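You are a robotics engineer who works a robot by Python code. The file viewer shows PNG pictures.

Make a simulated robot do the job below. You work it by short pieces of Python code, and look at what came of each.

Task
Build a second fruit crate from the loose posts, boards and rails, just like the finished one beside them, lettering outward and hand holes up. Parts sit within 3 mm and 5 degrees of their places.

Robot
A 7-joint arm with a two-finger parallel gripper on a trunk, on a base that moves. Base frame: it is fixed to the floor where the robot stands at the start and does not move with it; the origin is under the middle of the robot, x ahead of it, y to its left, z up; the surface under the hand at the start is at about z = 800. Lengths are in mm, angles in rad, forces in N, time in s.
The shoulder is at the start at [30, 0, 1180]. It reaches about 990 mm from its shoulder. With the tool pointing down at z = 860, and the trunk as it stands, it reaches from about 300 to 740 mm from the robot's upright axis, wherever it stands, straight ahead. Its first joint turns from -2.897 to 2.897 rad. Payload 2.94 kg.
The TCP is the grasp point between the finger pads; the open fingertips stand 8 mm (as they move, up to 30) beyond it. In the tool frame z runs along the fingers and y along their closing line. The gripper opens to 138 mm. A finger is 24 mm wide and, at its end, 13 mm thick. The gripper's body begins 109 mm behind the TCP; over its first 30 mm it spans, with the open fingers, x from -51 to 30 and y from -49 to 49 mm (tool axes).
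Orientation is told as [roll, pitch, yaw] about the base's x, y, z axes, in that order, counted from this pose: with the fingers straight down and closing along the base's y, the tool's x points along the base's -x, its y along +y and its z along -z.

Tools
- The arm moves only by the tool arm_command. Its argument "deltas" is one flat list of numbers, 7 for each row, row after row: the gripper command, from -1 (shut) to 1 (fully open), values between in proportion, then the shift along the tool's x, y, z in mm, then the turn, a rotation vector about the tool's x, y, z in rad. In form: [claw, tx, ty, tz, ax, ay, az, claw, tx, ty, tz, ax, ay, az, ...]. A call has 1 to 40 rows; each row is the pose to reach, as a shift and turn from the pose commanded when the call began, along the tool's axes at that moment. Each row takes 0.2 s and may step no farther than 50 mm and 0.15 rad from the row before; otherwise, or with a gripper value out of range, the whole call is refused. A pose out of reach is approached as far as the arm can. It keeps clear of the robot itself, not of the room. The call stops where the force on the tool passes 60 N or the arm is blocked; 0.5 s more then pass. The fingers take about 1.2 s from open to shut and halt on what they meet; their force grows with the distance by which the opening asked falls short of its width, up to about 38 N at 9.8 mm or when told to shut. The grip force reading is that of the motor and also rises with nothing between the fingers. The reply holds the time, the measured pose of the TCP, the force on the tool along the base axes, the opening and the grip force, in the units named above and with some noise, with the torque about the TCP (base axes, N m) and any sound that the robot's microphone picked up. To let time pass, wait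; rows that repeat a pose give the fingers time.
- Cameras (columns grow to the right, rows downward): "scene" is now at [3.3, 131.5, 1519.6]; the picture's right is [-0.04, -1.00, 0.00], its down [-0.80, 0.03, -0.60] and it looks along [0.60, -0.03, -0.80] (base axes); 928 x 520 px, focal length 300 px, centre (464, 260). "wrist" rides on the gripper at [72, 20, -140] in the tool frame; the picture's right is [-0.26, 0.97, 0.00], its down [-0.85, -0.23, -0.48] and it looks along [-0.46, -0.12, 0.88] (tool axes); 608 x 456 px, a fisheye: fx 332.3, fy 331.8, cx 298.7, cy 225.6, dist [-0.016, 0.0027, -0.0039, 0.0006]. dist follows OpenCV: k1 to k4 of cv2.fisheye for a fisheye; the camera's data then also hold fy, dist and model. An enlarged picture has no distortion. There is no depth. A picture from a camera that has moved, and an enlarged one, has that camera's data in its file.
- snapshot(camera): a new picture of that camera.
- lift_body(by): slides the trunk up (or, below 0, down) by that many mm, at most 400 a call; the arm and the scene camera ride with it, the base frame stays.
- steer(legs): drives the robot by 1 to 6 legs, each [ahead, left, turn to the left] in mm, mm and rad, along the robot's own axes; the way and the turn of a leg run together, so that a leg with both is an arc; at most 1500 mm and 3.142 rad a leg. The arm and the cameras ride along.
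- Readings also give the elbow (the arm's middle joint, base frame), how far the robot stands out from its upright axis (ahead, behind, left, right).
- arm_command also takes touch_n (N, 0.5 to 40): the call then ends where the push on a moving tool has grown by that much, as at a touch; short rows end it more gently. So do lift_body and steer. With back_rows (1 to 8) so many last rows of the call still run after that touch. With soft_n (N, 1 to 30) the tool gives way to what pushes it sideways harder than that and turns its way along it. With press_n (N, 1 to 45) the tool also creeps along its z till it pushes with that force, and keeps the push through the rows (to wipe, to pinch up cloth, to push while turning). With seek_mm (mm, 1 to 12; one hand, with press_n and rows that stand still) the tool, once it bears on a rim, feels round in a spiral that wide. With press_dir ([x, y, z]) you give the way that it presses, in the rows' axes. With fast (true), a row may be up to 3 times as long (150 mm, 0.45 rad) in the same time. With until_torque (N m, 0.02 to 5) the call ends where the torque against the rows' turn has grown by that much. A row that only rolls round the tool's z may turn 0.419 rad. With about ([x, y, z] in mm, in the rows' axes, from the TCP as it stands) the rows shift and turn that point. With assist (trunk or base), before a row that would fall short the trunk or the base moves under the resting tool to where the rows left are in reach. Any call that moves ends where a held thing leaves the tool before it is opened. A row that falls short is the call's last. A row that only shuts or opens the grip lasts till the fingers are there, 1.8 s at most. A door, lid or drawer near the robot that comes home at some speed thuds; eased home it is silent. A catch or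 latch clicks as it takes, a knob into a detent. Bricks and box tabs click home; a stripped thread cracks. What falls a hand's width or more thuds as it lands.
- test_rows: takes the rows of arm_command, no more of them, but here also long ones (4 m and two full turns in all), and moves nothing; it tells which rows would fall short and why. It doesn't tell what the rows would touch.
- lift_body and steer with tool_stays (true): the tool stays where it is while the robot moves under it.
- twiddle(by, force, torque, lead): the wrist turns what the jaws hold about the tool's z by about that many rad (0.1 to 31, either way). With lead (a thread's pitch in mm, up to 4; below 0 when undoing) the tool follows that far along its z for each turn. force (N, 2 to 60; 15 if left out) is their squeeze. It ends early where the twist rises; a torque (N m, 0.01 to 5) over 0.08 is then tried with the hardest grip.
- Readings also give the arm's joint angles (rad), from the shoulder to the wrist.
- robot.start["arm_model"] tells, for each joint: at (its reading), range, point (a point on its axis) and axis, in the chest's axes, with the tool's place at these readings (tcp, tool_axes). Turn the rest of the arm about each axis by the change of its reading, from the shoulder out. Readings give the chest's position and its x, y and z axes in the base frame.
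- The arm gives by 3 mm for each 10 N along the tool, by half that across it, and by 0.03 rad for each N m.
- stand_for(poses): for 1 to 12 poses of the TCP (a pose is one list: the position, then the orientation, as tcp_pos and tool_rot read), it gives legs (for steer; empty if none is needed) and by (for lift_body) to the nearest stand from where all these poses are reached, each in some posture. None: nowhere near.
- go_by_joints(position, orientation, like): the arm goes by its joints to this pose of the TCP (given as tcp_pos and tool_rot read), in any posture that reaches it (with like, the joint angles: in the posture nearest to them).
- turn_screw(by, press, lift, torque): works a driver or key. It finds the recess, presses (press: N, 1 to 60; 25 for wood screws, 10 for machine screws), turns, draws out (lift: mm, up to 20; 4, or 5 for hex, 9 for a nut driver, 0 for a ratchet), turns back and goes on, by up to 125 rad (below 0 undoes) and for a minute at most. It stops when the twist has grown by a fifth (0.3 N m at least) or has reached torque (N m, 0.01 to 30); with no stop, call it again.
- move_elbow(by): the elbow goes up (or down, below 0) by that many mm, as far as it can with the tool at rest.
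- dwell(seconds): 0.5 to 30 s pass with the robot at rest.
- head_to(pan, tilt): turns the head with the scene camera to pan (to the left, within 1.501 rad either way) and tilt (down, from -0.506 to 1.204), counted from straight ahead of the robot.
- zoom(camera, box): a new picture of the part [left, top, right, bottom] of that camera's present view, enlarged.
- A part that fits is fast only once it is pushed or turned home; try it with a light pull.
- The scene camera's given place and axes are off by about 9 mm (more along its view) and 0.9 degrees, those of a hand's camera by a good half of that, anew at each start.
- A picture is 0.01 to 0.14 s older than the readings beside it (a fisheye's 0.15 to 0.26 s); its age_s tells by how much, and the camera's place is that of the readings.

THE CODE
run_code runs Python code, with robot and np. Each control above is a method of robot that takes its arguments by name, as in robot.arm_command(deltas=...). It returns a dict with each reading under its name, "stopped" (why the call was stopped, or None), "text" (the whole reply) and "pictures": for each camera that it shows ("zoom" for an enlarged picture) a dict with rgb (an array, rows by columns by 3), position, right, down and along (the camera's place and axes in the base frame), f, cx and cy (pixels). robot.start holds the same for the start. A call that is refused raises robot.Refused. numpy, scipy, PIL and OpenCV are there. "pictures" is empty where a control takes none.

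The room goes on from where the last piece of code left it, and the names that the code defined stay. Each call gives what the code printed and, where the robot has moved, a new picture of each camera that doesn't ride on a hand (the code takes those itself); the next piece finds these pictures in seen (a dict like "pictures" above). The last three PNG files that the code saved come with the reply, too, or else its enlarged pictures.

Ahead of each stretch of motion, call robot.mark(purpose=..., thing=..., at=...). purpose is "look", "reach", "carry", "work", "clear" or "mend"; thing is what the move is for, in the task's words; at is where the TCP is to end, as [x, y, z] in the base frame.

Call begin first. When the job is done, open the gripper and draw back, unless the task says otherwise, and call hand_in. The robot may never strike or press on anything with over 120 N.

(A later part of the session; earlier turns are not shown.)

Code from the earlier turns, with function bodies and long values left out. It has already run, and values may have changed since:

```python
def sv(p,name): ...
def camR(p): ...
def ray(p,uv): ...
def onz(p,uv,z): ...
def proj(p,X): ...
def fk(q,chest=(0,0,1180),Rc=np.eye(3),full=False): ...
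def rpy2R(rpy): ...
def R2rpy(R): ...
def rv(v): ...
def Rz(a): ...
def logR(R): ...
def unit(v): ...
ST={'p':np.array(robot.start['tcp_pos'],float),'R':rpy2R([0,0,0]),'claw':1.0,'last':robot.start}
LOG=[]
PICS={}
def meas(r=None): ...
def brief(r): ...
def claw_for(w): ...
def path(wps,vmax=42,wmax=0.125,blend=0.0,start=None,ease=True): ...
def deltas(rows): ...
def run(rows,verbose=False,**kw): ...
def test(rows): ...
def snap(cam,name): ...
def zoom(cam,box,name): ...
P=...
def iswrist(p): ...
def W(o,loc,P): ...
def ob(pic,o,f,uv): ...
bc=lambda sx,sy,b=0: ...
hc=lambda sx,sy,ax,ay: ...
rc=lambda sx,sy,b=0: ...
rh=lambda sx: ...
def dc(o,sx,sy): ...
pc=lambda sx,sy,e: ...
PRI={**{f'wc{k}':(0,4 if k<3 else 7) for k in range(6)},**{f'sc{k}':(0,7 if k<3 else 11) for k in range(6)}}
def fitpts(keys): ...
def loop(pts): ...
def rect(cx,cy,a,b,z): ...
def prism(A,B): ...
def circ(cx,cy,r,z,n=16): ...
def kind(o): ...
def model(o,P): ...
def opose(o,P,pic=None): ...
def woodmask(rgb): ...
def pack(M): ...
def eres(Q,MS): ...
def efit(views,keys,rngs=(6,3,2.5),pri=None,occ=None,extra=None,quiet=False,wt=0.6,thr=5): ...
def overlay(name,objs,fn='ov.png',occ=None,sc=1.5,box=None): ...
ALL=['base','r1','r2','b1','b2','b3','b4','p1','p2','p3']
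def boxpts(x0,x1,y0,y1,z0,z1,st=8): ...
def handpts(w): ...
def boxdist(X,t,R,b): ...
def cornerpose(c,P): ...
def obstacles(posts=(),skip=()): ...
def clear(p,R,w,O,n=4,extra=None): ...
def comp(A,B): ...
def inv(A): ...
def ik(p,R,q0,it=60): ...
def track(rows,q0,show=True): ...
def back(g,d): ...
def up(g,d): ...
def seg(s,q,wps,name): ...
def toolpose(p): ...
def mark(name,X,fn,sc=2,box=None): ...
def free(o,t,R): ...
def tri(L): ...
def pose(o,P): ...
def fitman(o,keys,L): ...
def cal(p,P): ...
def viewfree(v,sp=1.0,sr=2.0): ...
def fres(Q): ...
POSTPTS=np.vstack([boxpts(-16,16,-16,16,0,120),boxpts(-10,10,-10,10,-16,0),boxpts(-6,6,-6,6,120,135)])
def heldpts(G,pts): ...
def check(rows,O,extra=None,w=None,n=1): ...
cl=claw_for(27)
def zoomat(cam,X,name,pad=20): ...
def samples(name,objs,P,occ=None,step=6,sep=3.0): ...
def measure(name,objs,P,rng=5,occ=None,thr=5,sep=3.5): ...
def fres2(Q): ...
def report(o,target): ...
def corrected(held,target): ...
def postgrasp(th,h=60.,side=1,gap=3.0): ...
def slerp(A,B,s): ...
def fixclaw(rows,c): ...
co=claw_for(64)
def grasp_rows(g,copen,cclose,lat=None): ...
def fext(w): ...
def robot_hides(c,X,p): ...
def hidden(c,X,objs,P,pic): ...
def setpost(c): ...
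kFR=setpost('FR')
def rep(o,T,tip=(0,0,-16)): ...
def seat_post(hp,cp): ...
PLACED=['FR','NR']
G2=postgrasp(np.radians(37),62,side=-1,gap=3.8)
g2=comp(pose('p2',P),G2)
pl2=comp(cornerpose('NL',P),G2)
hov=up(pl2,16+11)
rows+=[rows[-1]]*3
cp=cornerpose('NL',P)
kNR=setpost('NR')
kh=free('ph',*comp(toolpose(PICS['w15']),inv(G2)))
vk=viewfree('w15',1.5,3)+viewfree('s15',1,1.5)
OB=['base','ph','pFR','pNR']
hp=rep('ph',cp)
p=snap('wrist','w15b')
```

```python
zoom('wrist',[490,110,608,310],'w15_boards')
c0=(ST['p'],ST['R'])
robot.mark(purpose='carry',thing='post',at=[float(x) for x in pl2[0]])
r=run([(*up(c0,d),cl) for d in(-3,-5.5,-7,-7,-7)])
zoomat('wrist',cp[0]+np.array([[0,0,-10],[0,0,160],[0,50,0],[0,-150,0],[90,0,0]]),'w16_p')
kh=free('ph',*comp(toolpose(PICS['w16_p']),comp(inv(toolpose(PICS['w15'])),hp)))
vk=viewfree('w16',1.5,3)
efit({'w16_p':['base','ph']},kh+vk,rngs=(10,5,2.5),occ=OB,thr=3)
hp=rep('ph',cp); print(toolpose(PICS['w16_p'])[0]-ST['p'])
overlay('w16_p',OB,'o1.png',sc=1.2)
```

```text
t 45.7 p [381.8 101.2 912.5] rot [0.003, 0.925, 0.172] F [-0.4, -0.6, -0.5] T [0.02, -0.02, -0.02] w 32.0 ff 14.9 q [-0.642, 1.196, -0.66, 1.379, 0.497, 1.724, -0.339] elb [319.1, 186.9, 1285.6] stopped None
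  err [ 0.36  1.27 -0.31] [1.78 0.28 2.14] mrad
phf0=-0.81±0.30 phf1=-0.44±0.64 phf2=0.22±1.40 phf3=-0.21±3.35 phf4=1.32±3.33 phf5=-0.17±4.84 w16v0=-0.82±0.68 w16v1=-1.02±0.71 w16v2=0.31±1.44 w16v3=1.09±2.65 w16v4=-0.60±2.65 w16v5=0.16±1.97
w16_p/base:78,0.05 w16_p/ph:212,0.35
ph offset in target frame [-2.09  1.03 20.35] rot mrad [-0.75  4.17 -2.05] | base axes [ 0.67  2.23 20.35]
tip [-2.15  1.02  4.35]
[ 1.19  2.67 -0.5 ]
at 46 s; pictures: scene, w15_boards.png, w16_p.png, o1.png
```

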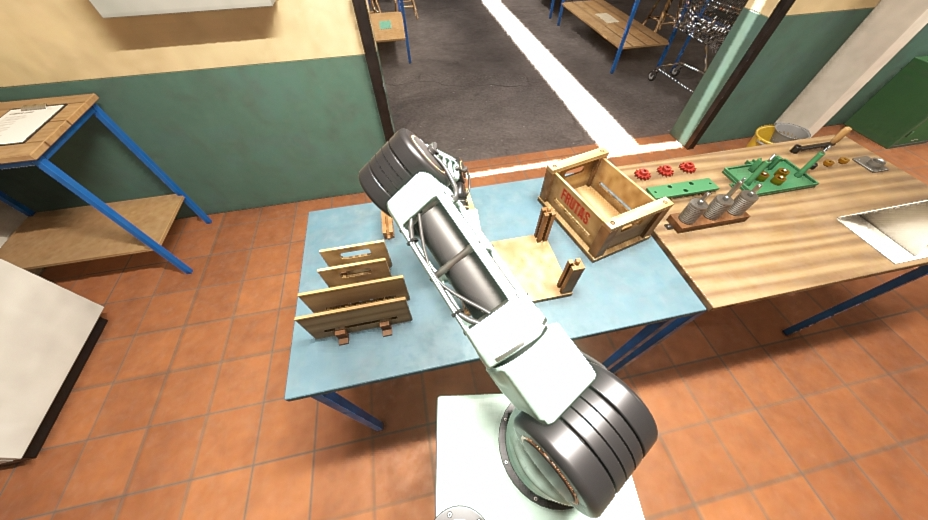

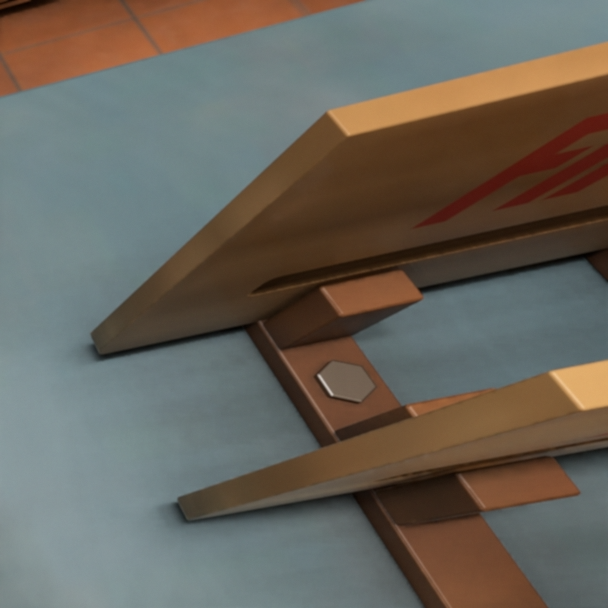

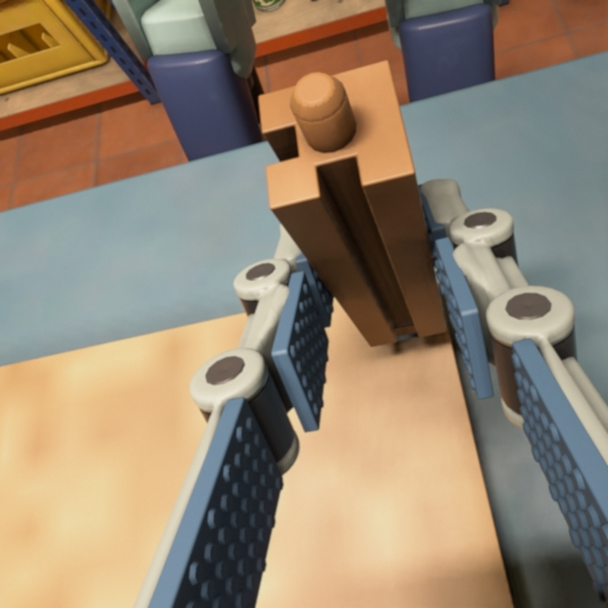

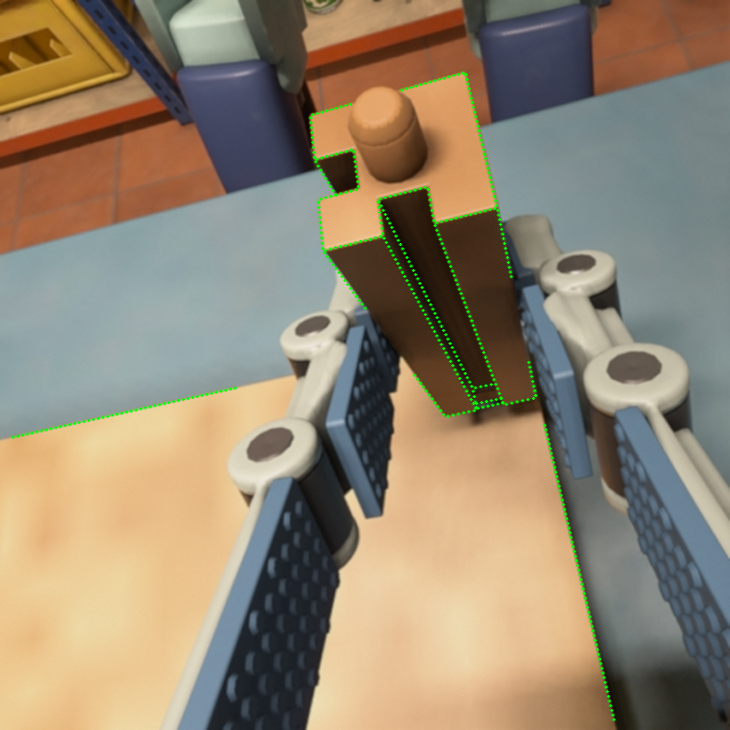

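```python
seat=corrected(hp,cp); d0=ST['p'][2]-seat[0][2]
rows=[(*up(seat,d),cl) for d in(d0-0.7,d0-2,d0-4,13,9.5,6,3,1,-0.3,-1)]
r=run(rows,touch_n=9)
zoomat('wrist',cp[0]+np.array([[0,0,-10],[0,0,160],[0,50,0],[0,-150,0],[90,0,0]]),'w17_p')
kh=free('ph',*cp); vk=viewfree('w17',1.5,3)
efit({'w17_p':['base','ph']},kh+vk,rngs=(10,5,2.5),occ=OB,thr=3); hp=rep('ph',cp); print(seat[0])
```

```text
t 47.9 p [379.9 100.8 892.7] rot [-0.003, 0.926, 0.169] F [0.4, 1.0, 2.6] T [0.12, 0.06, -0.03] w 32.0 ff 14.9 q [-0.628, 1.234, -0.642, 1.363, 0.506, 1.702, -0.333] elb [324.6, 189.8, 1275.8] stopped None
  err [-0.76  2.77  1.22] [2.04 2.1  1.88] mrad
phf0=0.73±1.68 phf1=-0.78±0.71 phf2=0.50±1.41 phf3=-1.45±3.99 phf4=2.13±3.92 phf5=-4.14±6.19 w17v0=-0.02±1.47 w17v1=-0.16±0.76 w17v2=0.11±1.45 w17v3=0.12±2.71 w17v4=-0.02±2.99 w17v5=-0.05±2.07
w17_p/base:39,0.03 w17_p/ph:165,0.32
ph offset in target frame [ 0.73 -0.78  0.5 ] rot mrad [-1.45  2.13 -4.14] | base axes [-0.64 -0.85  0.5 ]
tip [  0.7  -0.8 -15.5]
[380.66  98.03 892.48]
at 48 s; pictures: scene, w17_p.png
```

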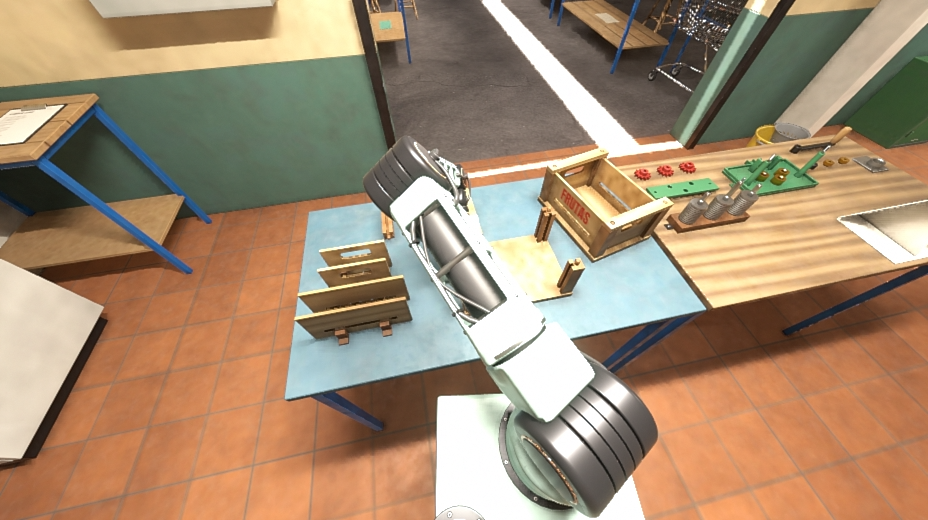

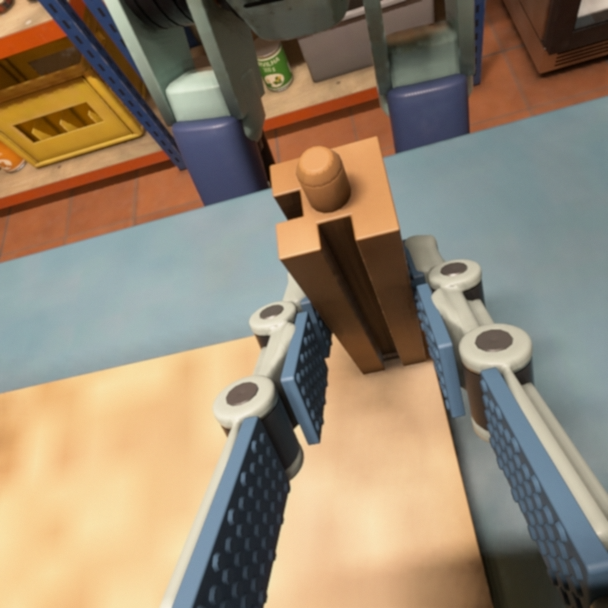

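```python
PLACED=['FR','NR','NL']; ALL.remove('p2')
cur=(seat[0],ST['R']); b1=up(back(cur,50),8)
rows0=[(*cur,co)]+path([(*b1,co)],start=(*cur,co),vmax=35)
m0=check(rows0,obstacles(PLACED)); q=track(rows0,ST['last']['joint angles'])
G1=postgrasp(np.radians(35),62,side=1,gap=3.8); g1=comp(pose('p1',P),G1); pre=up(g1,70)
Rm=rpy2R([0,0,1.6])
rows=path([((565,215,985),Rm,co),((668,345,950),slerp(Rm,g1[1],0.95),co),(*pre,co)],start=rows0[-1],blend=1.3,wmax=0.14); rows+=[rows[-1]]*3
print(len(rows)); m=check(rows,obstacles(PLACED,skip=['p1'])); q=track(rows,q); tr=test(rows0+rows)
assert m>15 and m0>10 and 'every row' in tr['text']
robot.mark(purpose='clear',thing='post',at=[float(x) for x in b1[0]])
r=run(rows0)
robot.mark(purpose='reach',thing='post',at=[float(x) for x in g1[0]])
r=run(rows)
snap('wrist','w18'); pp=pose('p1',P); zoomat('wrist',pp[0]+POSTPTS@pp[1].T,'w18_p',25)
old=[P[k] for k in('p1x','p1y','p1a')]
efit({'w18_p':['p1']},['p1x','p1y','p1a'],rngs=(10,5,2.5),occ=['p1'],thr=3); print(old); overlay('w18_p',['p1'],'o1.png',sc=1)
```

```text
0:14.1f/NL 1:14.1f/NL 2:14.3f/NL 3:15.7f/NL 4:18.3f/NL
 maxerr 0.0 end q [-0.58  1.24 -0.66  1.18  0.49  1.85 -0.29] elbow [ 332.01  172.06 1272.38] margin [2.24 0.82 1.91 1.15 2.36 0.16 2.67]
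31
0:20.6f/NL 1:27.9f/NL 2:38.6f/NL 3:49.7f/NL 4:61.4f/NL 5:73.1f/NL 6:83.8f/NL 7:90.1f/b2 8:93.9f/b2 9:99.4f/b2 10:106.3f/b2 11:106.7f/b4 12:102.0f/b4 13:98.1f/b4 14:94.7f/b4 15:92.3f/b4 16:91.5f/b4 17:92.3f/b4 18:94.3f/b4 19:97.3f/b4 20:101.3f/b4 21:106.1f/b4 22:108.0b/b4 23:103.9b/b4 24:100.8b/b4 25:88.7b/b4 26:69.9b/b4 27:63.8b/b4 28:63.8b/b4 29:63.8b/b4 30:63.8b/b4
 maxerr 0.0 end q [-0.75  1.   -0.26  1.38 -0.27  0.24 -2.4 ] elbow [ 267.8   212.21 1346.97] margin [2.08 0.83 1.91 1.14 2.38 0.17 0.61]
every row is in reach
t 50.1 p [420.2 104.3 931.3] rot [-0.003, 0.926, 0.169] F [0.3, 0.5, -0.6] T [-0.04, 0.0, -0.02] w 64.3 ff 0.1 q [-0.574, 1.23, -0.646, 1.189, 0.478, 1.845, -0.291] elb [335.7, 174.7, 1275.4] stopped None
  err [ 0.22 -0.58  0.7 ] [2.04 2.1  1.88] mrad
t 56.4 p [670.6 353.6 902.7] rot [0.003, 0.608, -2.973] F [-0.3, -0.6, -0.4] T [0.03, 0.0, 0.0] w 64.3 ff 0.0 q [-0.745, 0.997, -0.244, 1.389, -0.316, 0.239, -2.354] elb [270.7, 213.7, 1347.1] stopped None
  err [ 0.2   0.83 -0.79] [-2.91  2.41 -1.78] mrad
p1x=742.75±0.11 p1y=366.43±0.07 p1a=3.3103±0.0011
w18_p/p1:252,0.19
[np.float64(743.8511034805334), np.float64(365.2807399573009), np.float64(3.310249818600446)]
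at 56 s; pictures: scene, w18.png, w18_p.png, o1.png
```

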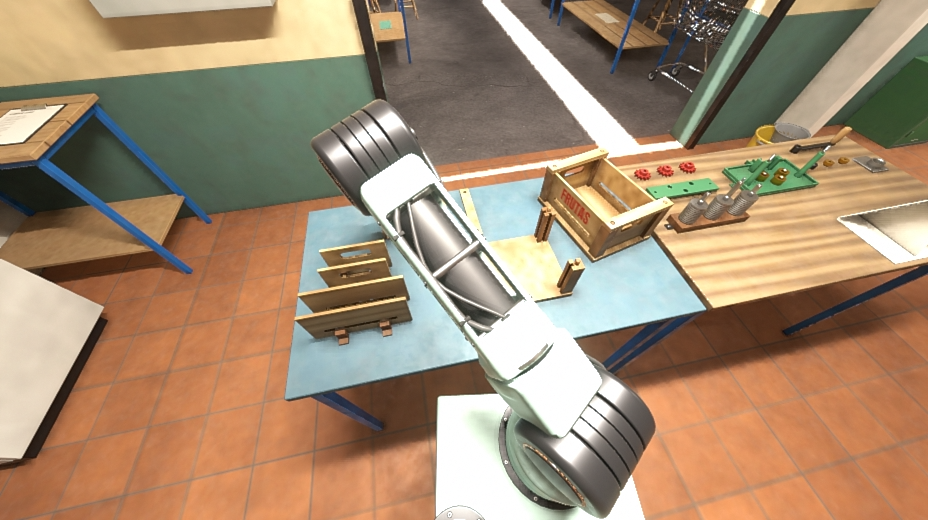

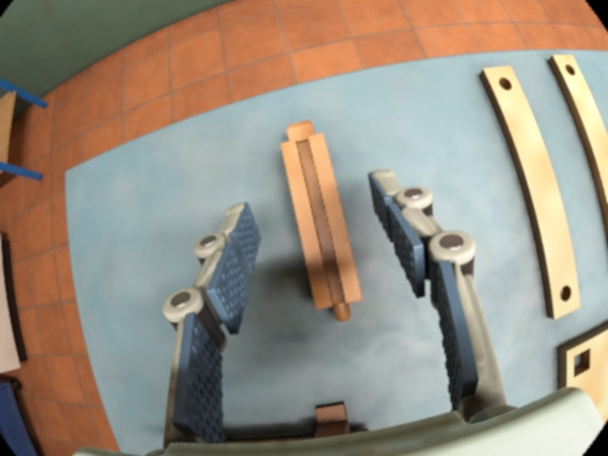

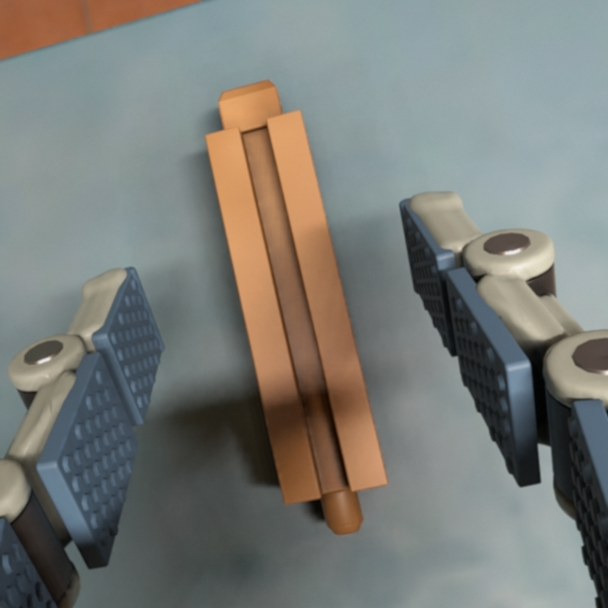

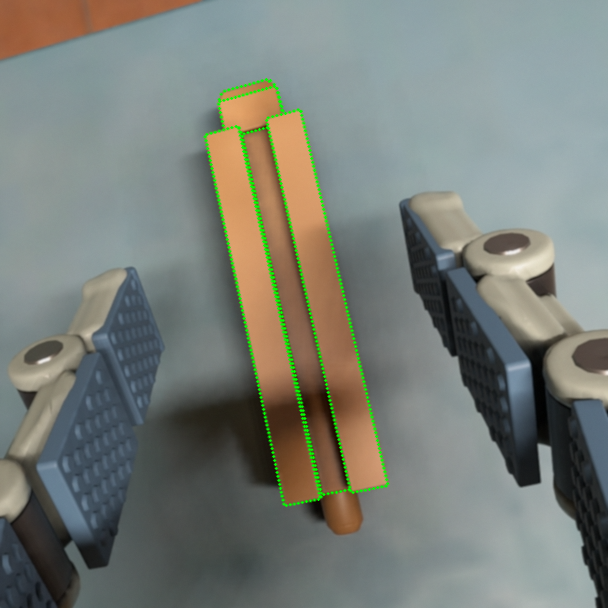

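```python
g1=comp(pose('p1',P),G1)
rows=grasp_rows(g1,co,cl); assert check(rows[:-1],obstacles(PLACED,skip=['p1']))>2
robot.mark(purpose='reach',thing='post',at=[float(x) for x in g1[0]])
r=run(rows); snap('wrist','w19')
pl1=comp(cornerpose('FL',P),G1); hov=up(pl1,16+9)
rows=path([(g1[0]+[2,-3,55],g1[1],cl),((615,235,965),slerp(g1[1],pl1[1],0.5),cl),(*up(hov,26),cl),(*hov,cl)],blend=1.3,wmax=0.14); rows+=[rows[-1]]*3
print(len(rows)); m=check(rows,obstacles(PLACED,skip=['p1']),heldpts(G1,POSTPTS)); track(rows,ST['last']['joint angles']); tr=test(rows)
O=obstacles(PLACED,skip=['p1']); print([clear(p,R,32,O,1)[0] for p,R,c in rows])
```

```text
0:60.4b/b4 1:50.0b/b4 2:27.6f/table 3:10.2f/table 4:4.4f/table 5:4.4f/table
t 58.5 p [668.4 355.2 833.6] rot [0.0, 0.609, -2.972] F [-0.4, -0.4, 1.3] T [-0.03, 0.0, 0.02] w 31.8 ff 15.6 q [-0.771, 1.143, -0.283, 1.335, -0.323, 0.155, -2.281] elb [281.9, 228.7, 1299.1] stopped None
  err [-0.9   1.28  0.11] [-0.31  1.84  0.85] mrad
22
0:10.2h/table 1:38.5h/table 2:56.3h/table 3:59.9h/table 4:63.2h/table 5:64.2h/b4 6:63.9h/b4 7:71.3h/b4 8:78.9h/table 9:80.1h/table 10:69.8h/r1 11:59.7h/r1 12:51.6h/r1 13:45.7h/r1 14:40.4h/base 15:35.9h/base 16:32.6h/base 17:17.1h/base 18:9.0h/base 19:9.0h/base 20:9.0h/base 21:9.0h/base
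 maxerr 0.0 end q [ 0.43  1.09  0.36  1.44  0.63  1.14 -2.34] elbow [ 337.04 -127.89 1318.86] margin [2.1  0.94 2.2  1.12 2.24 0.87 0.54]
every row is in reach
[(12.4, 'fing', 'table'), (41.0, 'fing', 'table'), (60.1, 'body', 'b4'), (70.0, 'fing', 'table'), (78.6, 'fing', 'table'), (87.8, 'fing', 'table'), (97.8, 'fing', 'table'), (108.4, 'fing', 'table'), (112.9, 'fing', 'b4'), (114.3, 'fing', 'b4'), (113.9, 'fing', 'r1'), (108.8, 'fing', 'r1'), (102.7, 'fing', 'base'), (99.0, 'fing', 'base'), (85.7, 'cam', 'FRpin'), (62.6, 'cam', 'FRpin'), (41.6, 'cam', 'FR'), (27.4, 'cam', 'FR'), (26.4, 'cam', 'FR'), (26.4, 'cam', 'FR'), (26.4, 'cam', 'FR'), (26.4, 'cam', 'FR')]
at 59 s; pictures: scene, w19.png
```

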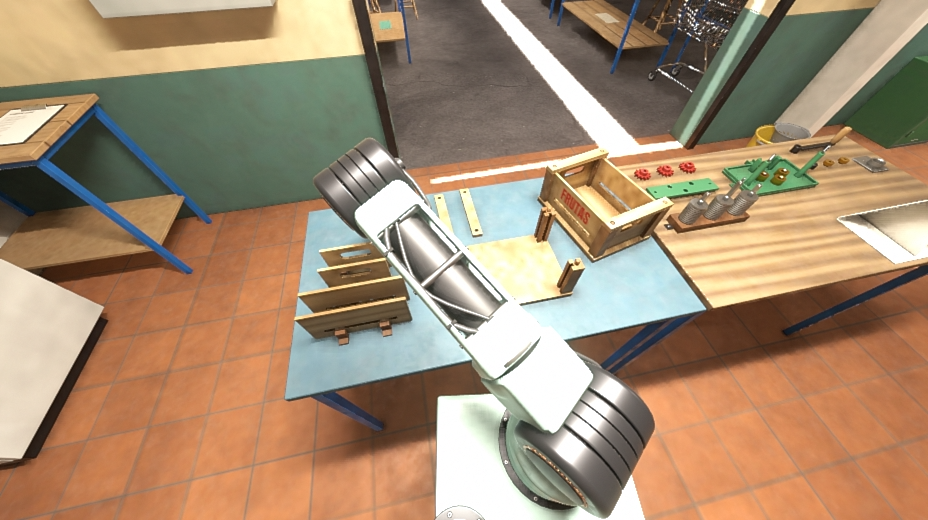

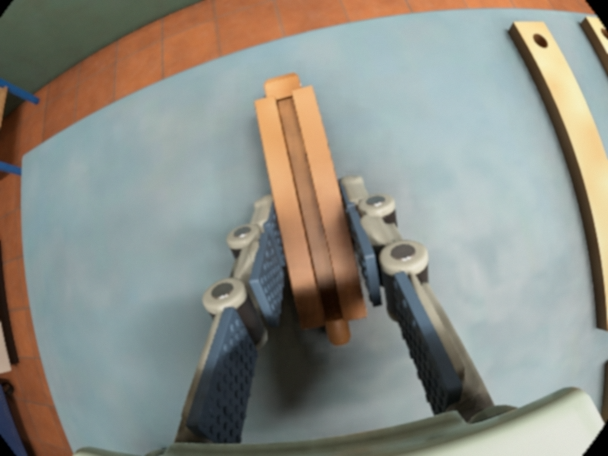

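```python
robot.mark(purpose='carry',thing='post',at=[float(x) for x in pl1[0]])
r=run(rows)
snap('wrist','w20'); cp=cornerpose('FL',P)
zoomat('wrist',cp[0]+np.array([[0,0,-20],[0,0,150],[50,0,0],[-70,0,0]]),'w20_p'); zoomat('scene',cp[0]+np.array([[0,0,-10],[0,0,170]]),'s20_p',15)
kNL=setpost('NL')
kh=free('ph',*comp(toolpose(PICS['w20']),inv(G1)))
vk=viewfree('w20',1.5,3)+viewfree('s20',1,1.5)
OB=['base','ph','pFR','pNR','pNL']
efit({'w20_p':['base','ph'],'s20_p':['base','ph']},kh+vk,rngs=(10,5,2.5),occ=OB,thr=3)
hp=rep('ph',cp); print(toolpose(PICS['w20'])[0]-ST['p'])
overlay('w20_p',OB,'o1.png',sc=1.2);overlay('s20_p',OB,'o2.png',sc=1.2); sv(PICS['w20'],'o3.png')
```

```text
t 63.0 p [549.6 112.4 916.6] rot [0.003, -0.96, 1.736] F [0.5, 0.5, -0.6] T [0.01, 0.01, 0.0] w 31.8 ff 15.0 q [0.414, 1.087, 0.34, 1.442, 0.644, 1.14, -2.356] elb [338.1, -124.0, 1320.8] stopped None
  err [-1.13  1.97 -0.44] [-0.22  1.71  0.19] mrad
phf0=1.66±0.15 phf1=1.35±0.19 phf2=-2.90±0.21 phf3=3.05±1.83 phf4=0.90±1.88 phf5=1.50±4.71 w20v0=1.13±0.46 w20v1=-1.10±0.53 w20v2=-2.25±0.32 w20v3=0.69±2.47 w20v4=0.71±2.40 w20v5=-0.48±1.75 s20v0=-0.03±0.80 s20v1=-0.02±0.77 s20v2=0.37±0.92 s20v3=-0.07±0.84 s20v4=0.09±0.89 s20v5=0.33±1.01
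w20_p/base:78,0.10 w20_p/ph:223,0.33 s20_p/base:104,0.11 s20_p/ph:173,0.24
ph offset in target frame [ 0.91 -0.73 22.22] rot mrad [ 0.69 -1.21  1.91] | base axes [-1.02  0.57 22.22]
tip [ 0.93 -0.72  6.22]
[0.59 2.02 0.08]
at 63 s; pictures: scene, o1.png, o2.png, o3.png
```

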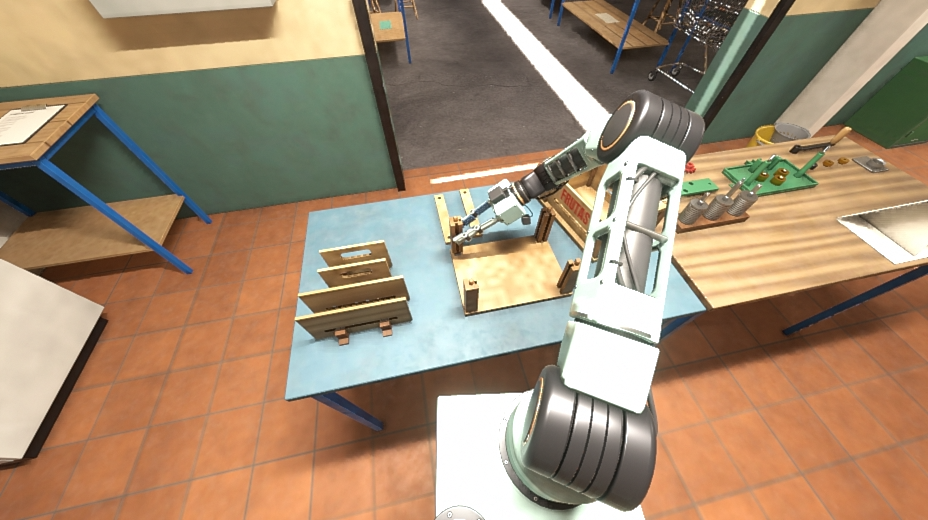

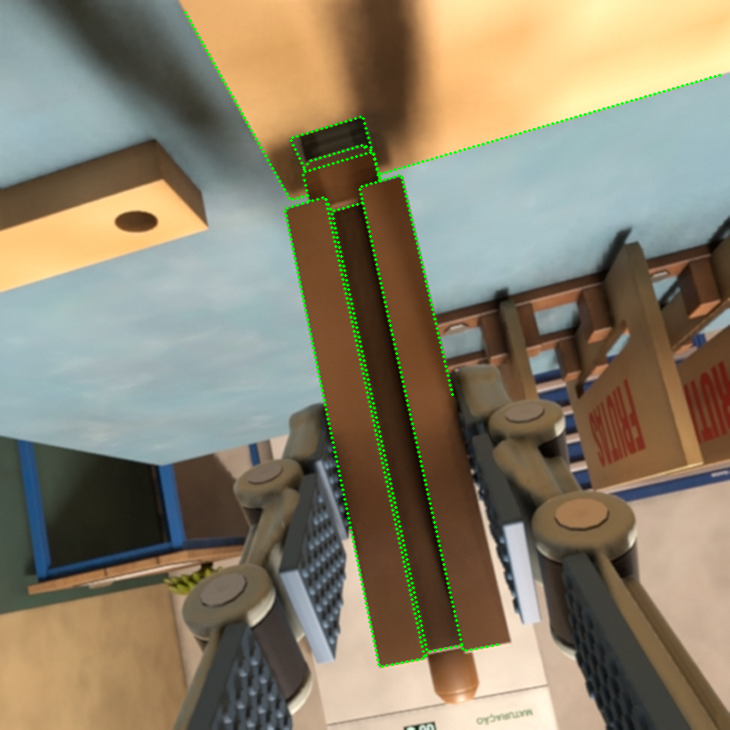

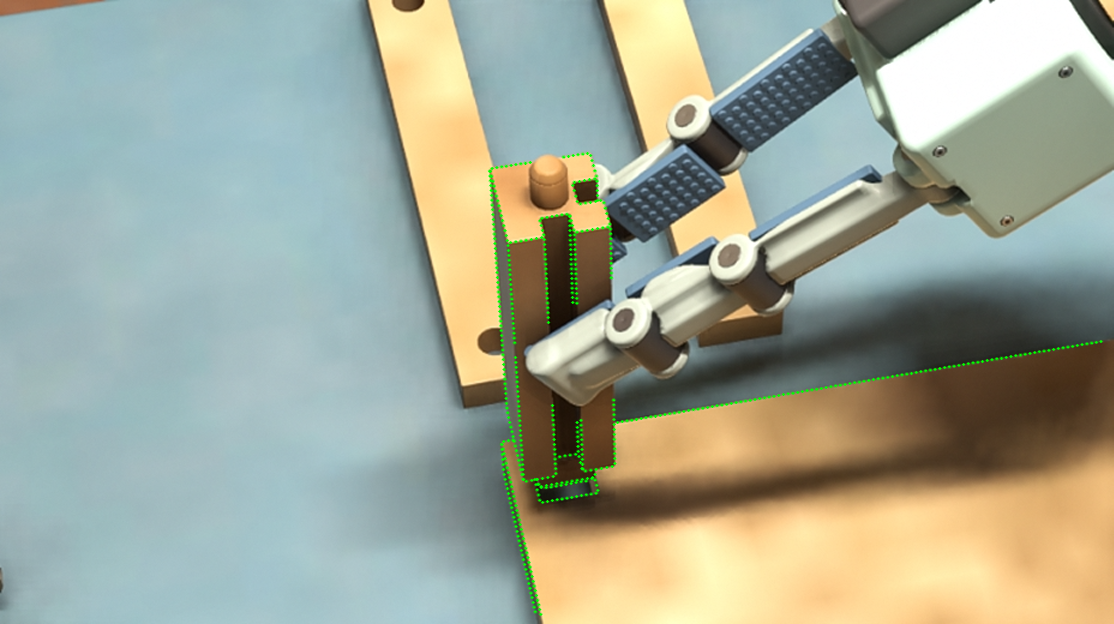

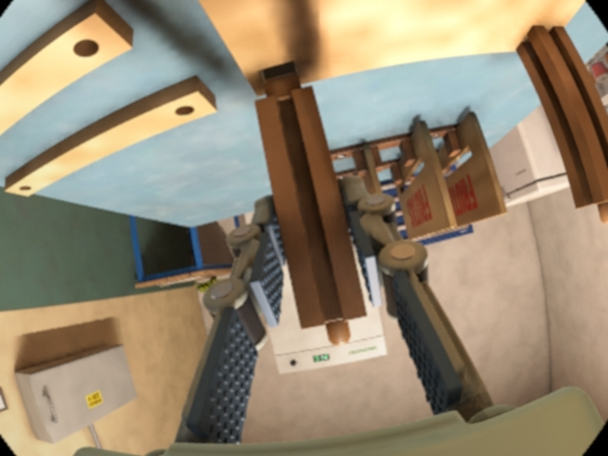

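```python
zoom('wrist',[330,100,510,250],'w20_boards')
seat=corrected(hp,cp); d0=ST['p'][2]-seat[0][2]
rows=[(*up(seat,d),cl) for d in(d0-1.5,d0-4,14,10,6.5,3.5,1,-0.3,-1)]
r=run(rows,touch_n=9)
zoomat('scene',cp[0]+np.array([[0,0,-10],[0,0,170]]),'s21_p',15); zoom('scene',[440,195,600,325],'s21_a')
kFL=setpost('FL'); vk=viewfree('s21',1,1.5); OB=['base','pFL','pFR','pNR','pNL']
for o in OB[1:]:
    for k in range(6): PRI[f'{o}f{k}']=(0,[0.5,0.5,1.5,5,5,20][k])
efit({'s21_p':['base','pFL'],'s21_a':OB},kFL+kFR+kNL+kNR+vk,rngs=(5,2.5),occ=OB,thr=3); overlay('s21_a',OB,'o1.png')
```

```text
t 65.0 p [552.4 110.9 894.5] rot [0.001, -0.962, 1.739] F [-0.9, 0.2, 2.8] T [0.06, 0.01, 0.03] w 31.8 ff 15.5 q [0.414, 1.138, 0.339, 1.41, 0.635, 1.127, -2.374] elb [347.9, -128.6, 1300.7] stopped None
  err [0.77 1.12 0.69] [1.06 1.99 3.47] mrad
pFLf0=-0.01±0.45 pFLf1=0.28±0.18 pFLf2=1.19±0.67 pFLf3=-5.58±1.69 pFLf4=1.33±2.96 pFLf5=0.54±4.59 pFRf0=0.25±0.34 pFRf1=-0.24±0.43 pFRf2=0.32±0.79 pFRf3=0.23±4.04 pFRf4=0.72±3.42 pFRf5=0.13±12.29 pNLf0=0.29±0.29 pNLf1=-0.03±0.43 pNLf2=0.19±0.95 pNLf3=0.70±3.56 pNLf4=1.06±2.83 pNLf5=-1.62±9.45 pNRf0=0.00±0.50 pNRf1=0.00±0.50 pNRf2=-0.00±1.50 pNRf3=0.00±5.00 pNRf4=0.00±5.00 pNRf5=-0.00±20.00 s21v0=-0.27±0.76 s21v1=-0.08±0.74 s21v2=0.30±0.57 s21v3=-0.11±0.81 s21v4=0.39±0.84 s21v5=0.58±0.99
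s21_p/base:79,0.13 s21_p/pFL:172,0.21 s21_a/base:100,0.05 s21_a/pFL:76,0.21 s21_a/pFR:138,0.22 s21_a/pNL:87,0.16
at 65 s; pictures: scene, s21_p.png, s21_a.png, o1.png
```

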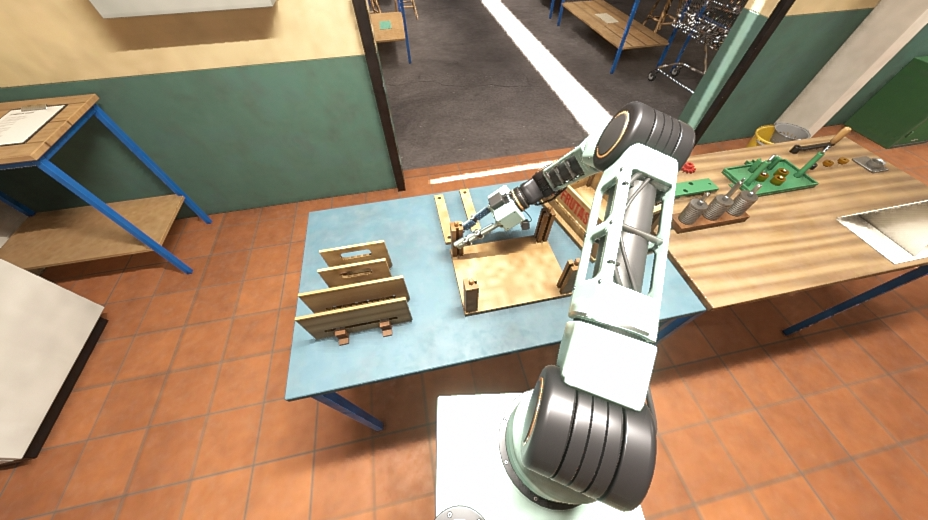

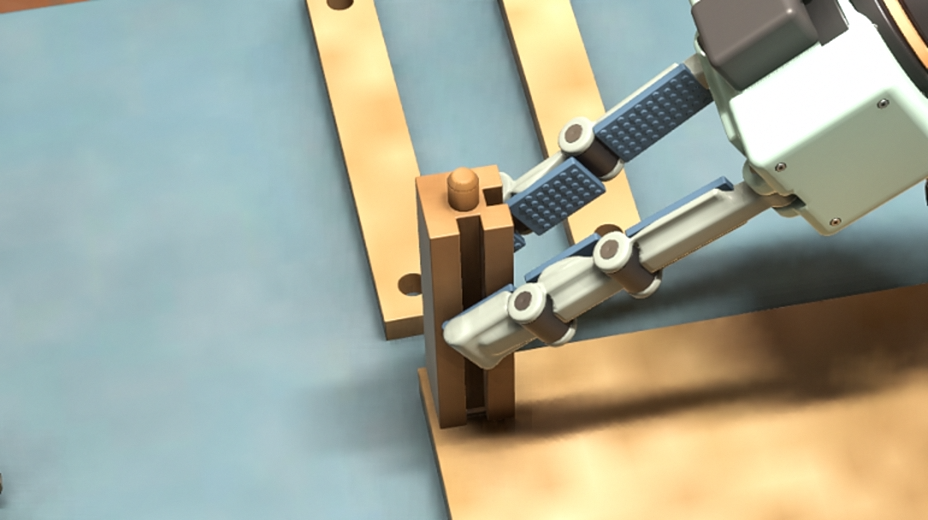

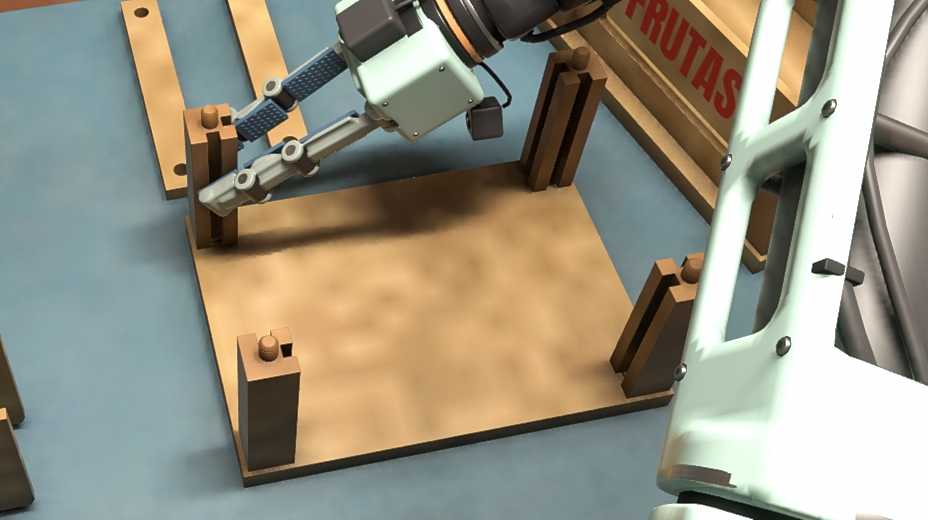

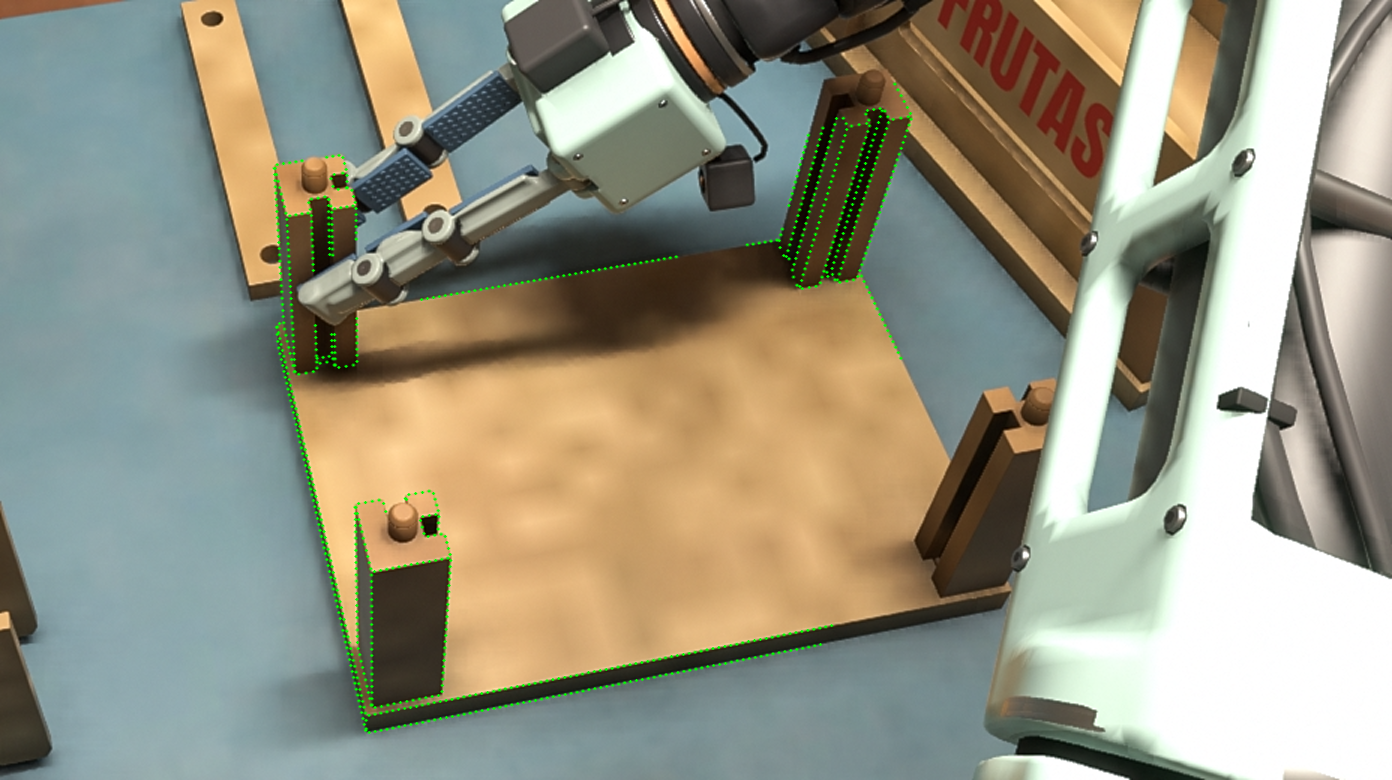

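```python
PLACED=['FR','NR','NL','FL']; ALL.remove('p1')
def onplane(n,uv,T,x):
    c=cal(PICS[n],P); d=T[1].T@ray(c,uv); o=T[1].T@(c['position']-T[0]); return o+d*(x-o[0])/d[0]
for uv in[(466,90),(400,108),(535,95),(470,120)]: print(onplane('s1_b',uv,pose('b4',P),-3.8))
for uv in[(466,171),(397,195),(537,176),(470,199)]: print(onplane('s1_b',uv,pose('b3',P),-3.8))
print(pose('b2',P)[0])
def boardgrasp(depth,yaw=np.pi/2): return np.array([0,0,26.2-depth]),rpy2R([0,0,yaw])
def slot(name):
    x,y,a={'far':(P['hx'],0,0),'near':(-P['hx'],0,np.pi),'left':(0,P['hy'],-np.pi/2),'right':(0,-P['hy'],-np.pi/2)}[name]
    return W('base',[x,y,P['BH']],P),Rz(P['ba']+a)
GB=boardgrasp(28); gb=comp(pose('b2',P),GB); gb=(gb[0],rpy2R([0,0,P['b2a']+np.pi/2])); pre=up(gb,55); cb=claw_for(40)
cur=(seat[0],ST['R']); b1=up(back(cur,18),62)
rows0=[(*cur,co)]+path([(*b1,co)],start=(*cur,co),vmax=35)
m0=check(rows0,obstacles(PLACED)); q=track(rows0,ST['last']['joint angles'])
rows=path([((505,165,1015),slerp(cur[1],gb[1],0.35),co),(*up(pre,25),cb),(*pre,cb)],start=rows0[-1],blend=1.3,wmax=0.14); rows=fixclaw(rows,cb); rows+=[rows[-1]]*3
rows[:3]=fixclaw(rows[:3],co)
print(len(rows)); m=check(rows,obstacles(PLACED)); q=track(rows,q); tr=test(rows0+rows); print(clear(*gb,40,obstacles(PLACED),4))
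```

```text
[ -3.8   -4.   -18.26]
[ -3.8   38.19 -25.04]
[ -3.8  -42.21 -33.96]
[ -3.8   2.3 -48. ]
[ -3.8   -4.24 -18.12]
[ -3.8   39.67 -30.09]
[ -3.8  -41.45 -35.08]
[ -3.8    1.85 -46.76]
[377.44 384.52 925.45]
0:15.2f/FL 1:15.2f/FL 2:15.2f/FL 3:15.2f/FL 4:15.3f/FL 5:15.7f/FL
 maxerr 0.0 end q [ 0.44  0.99  0.35  1.44  0.64  1.22 -2.3 ] elbow [ 321.77 -126.56 1349.71] margin [2.42 0.93 2.22 1.12 2.23 0.79 0.63]
15
0:15.0f/FL 1:14.2f/FLpin 2:31.5f/FLpin 3:60.8f/FLpin 4:86.4f/b2 5:64.8f/b2 6:52.6f/b2 7:50.9f/b2 8:50.0f/b2 9:46.9f/b2 10:34.6f/b2 11:29.1f/b2 12:29.1f/b2 13:29.1f/b2 14:29.1f/b2
 maxerr 0.0 end q [-0.8   0.61  0.05  1.68 -0.04  0.85 -0.88] elbow [ 190.49  168.07 1455.25] margin [2.06 1.1  2.22 0.7  2.23 0.82 0.71]
every row is in reach
[(12.2, 'fing', 'b1'), (12.3, 'fing', 'b3'), (16.2, 'fing', 'b2'), (74.4, 'fing', 'b4')]
at 65 s; pictures: scene
```

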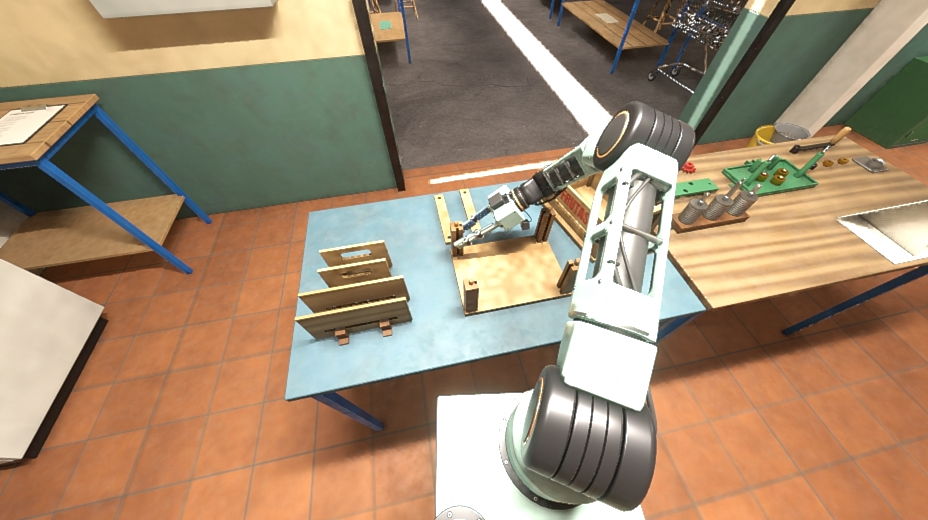

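```python
cb=claw_for(38); b1=up(back(cur,18),76)
rows0=[(*cur,co)]+path([(*b1,co)],start=(*cur,co),vmax=38)
rows=path([((505,165,1020),slerp(cur[1],gb[1],0.35),co),(*up(pre,25),cb),(*pre,cb)],start=rows0[-1],blend=1.3,wmax=0.14); rows=fixclaw(rows,cb); rows+=[rows[-1]]*3
rows[:3]=fixclaw(rows[:3],co)
assert check(rows0+rows,obstacles(PLACED))>12
robot.mark(purpose='clear',thing='post',at=[float(x) for x in b1[0]])
r=run(rows0)
robot.mark(purpose='reach',thing='long board',at=[float(x) for x in gb[0]])
r=run(rows)
snap('wrist','w22'); zoom('wrist',[130,0,500,350],'w22_a')
old={k:P[k] for k in P if k[0]=='b' and k[1] in '1234'}
BD=['b1','b2','b3','b4']; vk=viewfree('w22',2,3)
efit({'w22_a':['b1','b2','b3']},vk,rngs=(10,5,2.5),occ=BD,thr=3); overlay('w22_a',BD,'o1.png')
```

```text
0:15.2f/FL 1:15.2f/FL 2:15.2f/FL 3:15.2f/FL 4:18.1f/FL 5:22.7f/FL 6:23.9f/FL 7:19.6f/FLpin 8:36.6f/FLpin 9:63.7f/FLpin 10:89.9f/b2 11:67.8f/b2 12:55.0f/b2 13:52.5f/b2 14:50.8f/b2 15:46.8f/b2 16:34.1f/b2 17:28.4f/b2 18:28.4f/b2 19:28.4f/b2 20:28.4f/b2
t 67.0 p [553.3  96.8 979.8] rot [-0.002, -0.96, 1.741] F [-0.7, -0.1, -0.1] T [-0.03, 0.0, -0.02] w 64.3 ff 0.1 q [0.436, 0.967, 0.34, 1.454, 0.644, 1.229, -2.297] elb [320.9, -122.8, 1360.9] stopped None
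  err [-0.75  1.57 -1.32] [-0.62 -0.04  3.01] mrad
t 70.1 p [378.1 383.4 976.4] rot [-0.004, 0.001, 1.739] F [0.3, 1.3, -0.3] T [0.0, -0.02, 0.02] w 37.3 ff 0.1 q [-0.801, 0.607, 0.051, 1.691, -0.044, 0.845, -0.867] elb [192.2, 170.0, 1456.2] stopped None
  err [ 0.66 -1.12 -2.25] [-0.32 -4.11 -0.5 ] mrad
w22v0=0.24±0.36 w22v1=-0.07±0.54 w22v2=-0.32±0.28 w22v3=-0.44±2.40 w22v4=-2.09±1.56 w22v5=0.28±1.20
w22_a/b1:133,0.32 w22_a/b2:180,0.26 w22_a/b3:77,0.21
at 70 s; pictures: scene, w22.png, w22_a.png, o1.png
```

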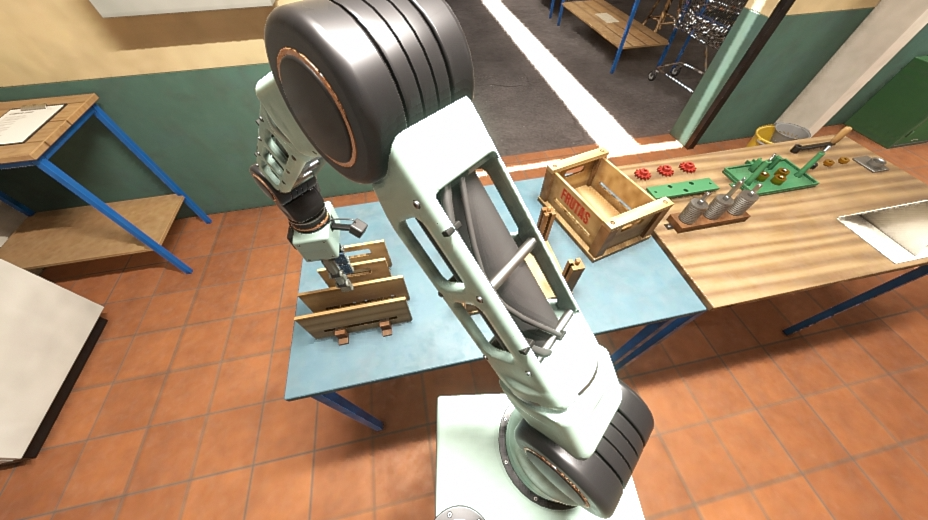

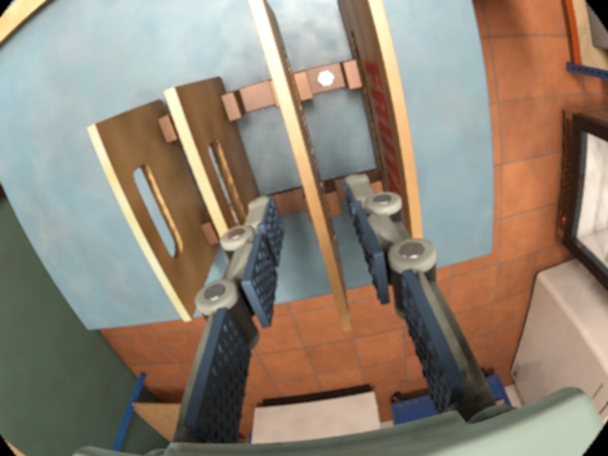

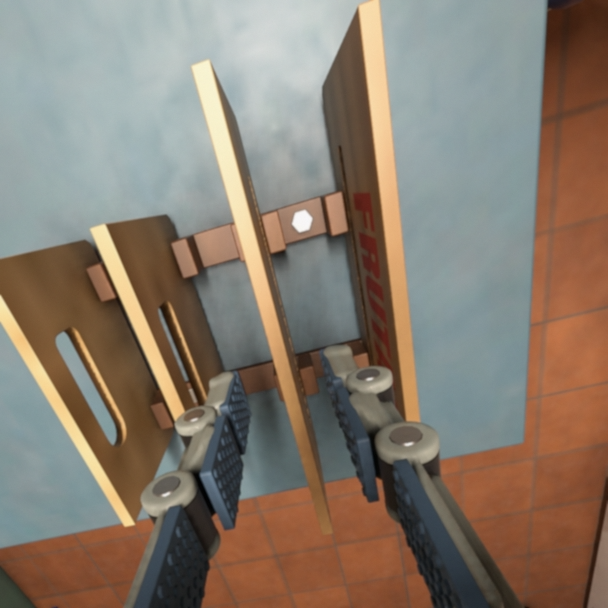

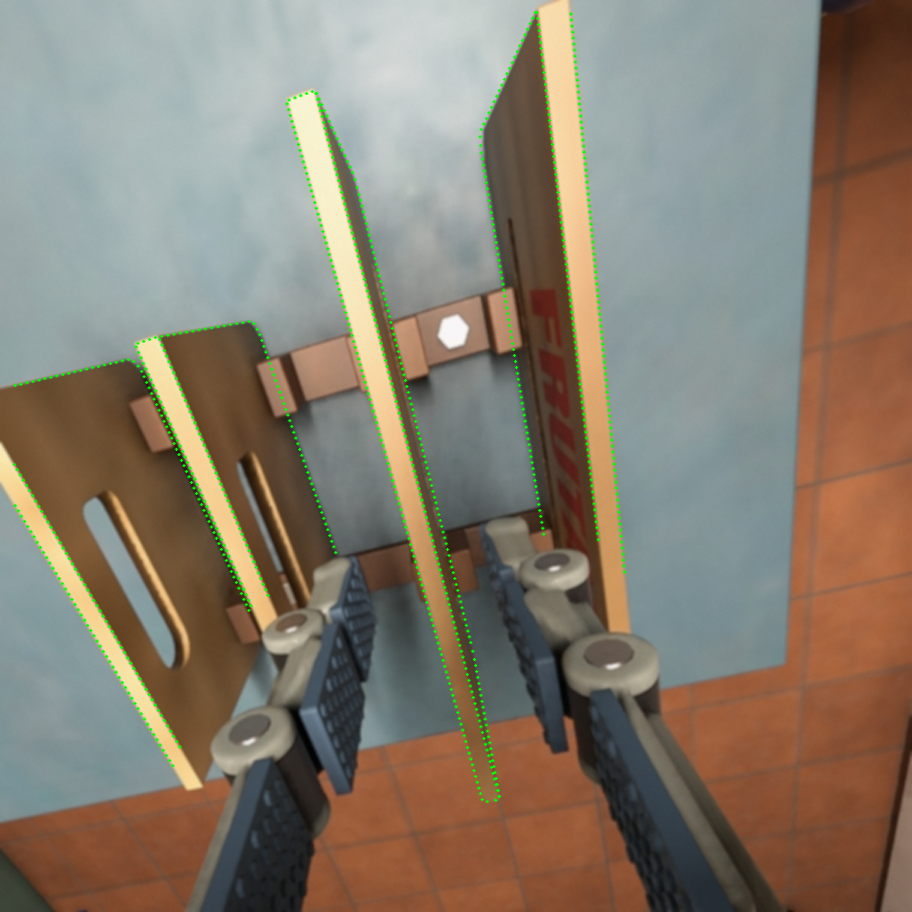

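```python
cq=claw_for(3); gq=up(gb,1)
rows=path([(*gq,cb)],vmax=24); rows+=[rows[-1],(*gq,cq)]
robot.mark(purpose='reach',thing='long board',at=[float(x) for x in gq[0]])
r=run(rows); snap('wrist','w23');
```

```text
t 72.2 p [378.3 385.1 924.4] rot [-0.004, 0.003, 1.739] F [-0.4, 0.2, 0.7] T [0.0, -0.02, 0.02] w 7.5 ff 15.8 q [-0.801, 0.703, 0.051, 1.703, -0.056, 0.737, -0.857] elb [209.0, 189.0, 1431.7] stopped None
  err [ 0.86  0.58 -0.25] [-2.29 -4.45 -0.5 ] mrad
at 72 s; pictures: scene, w23.png
```

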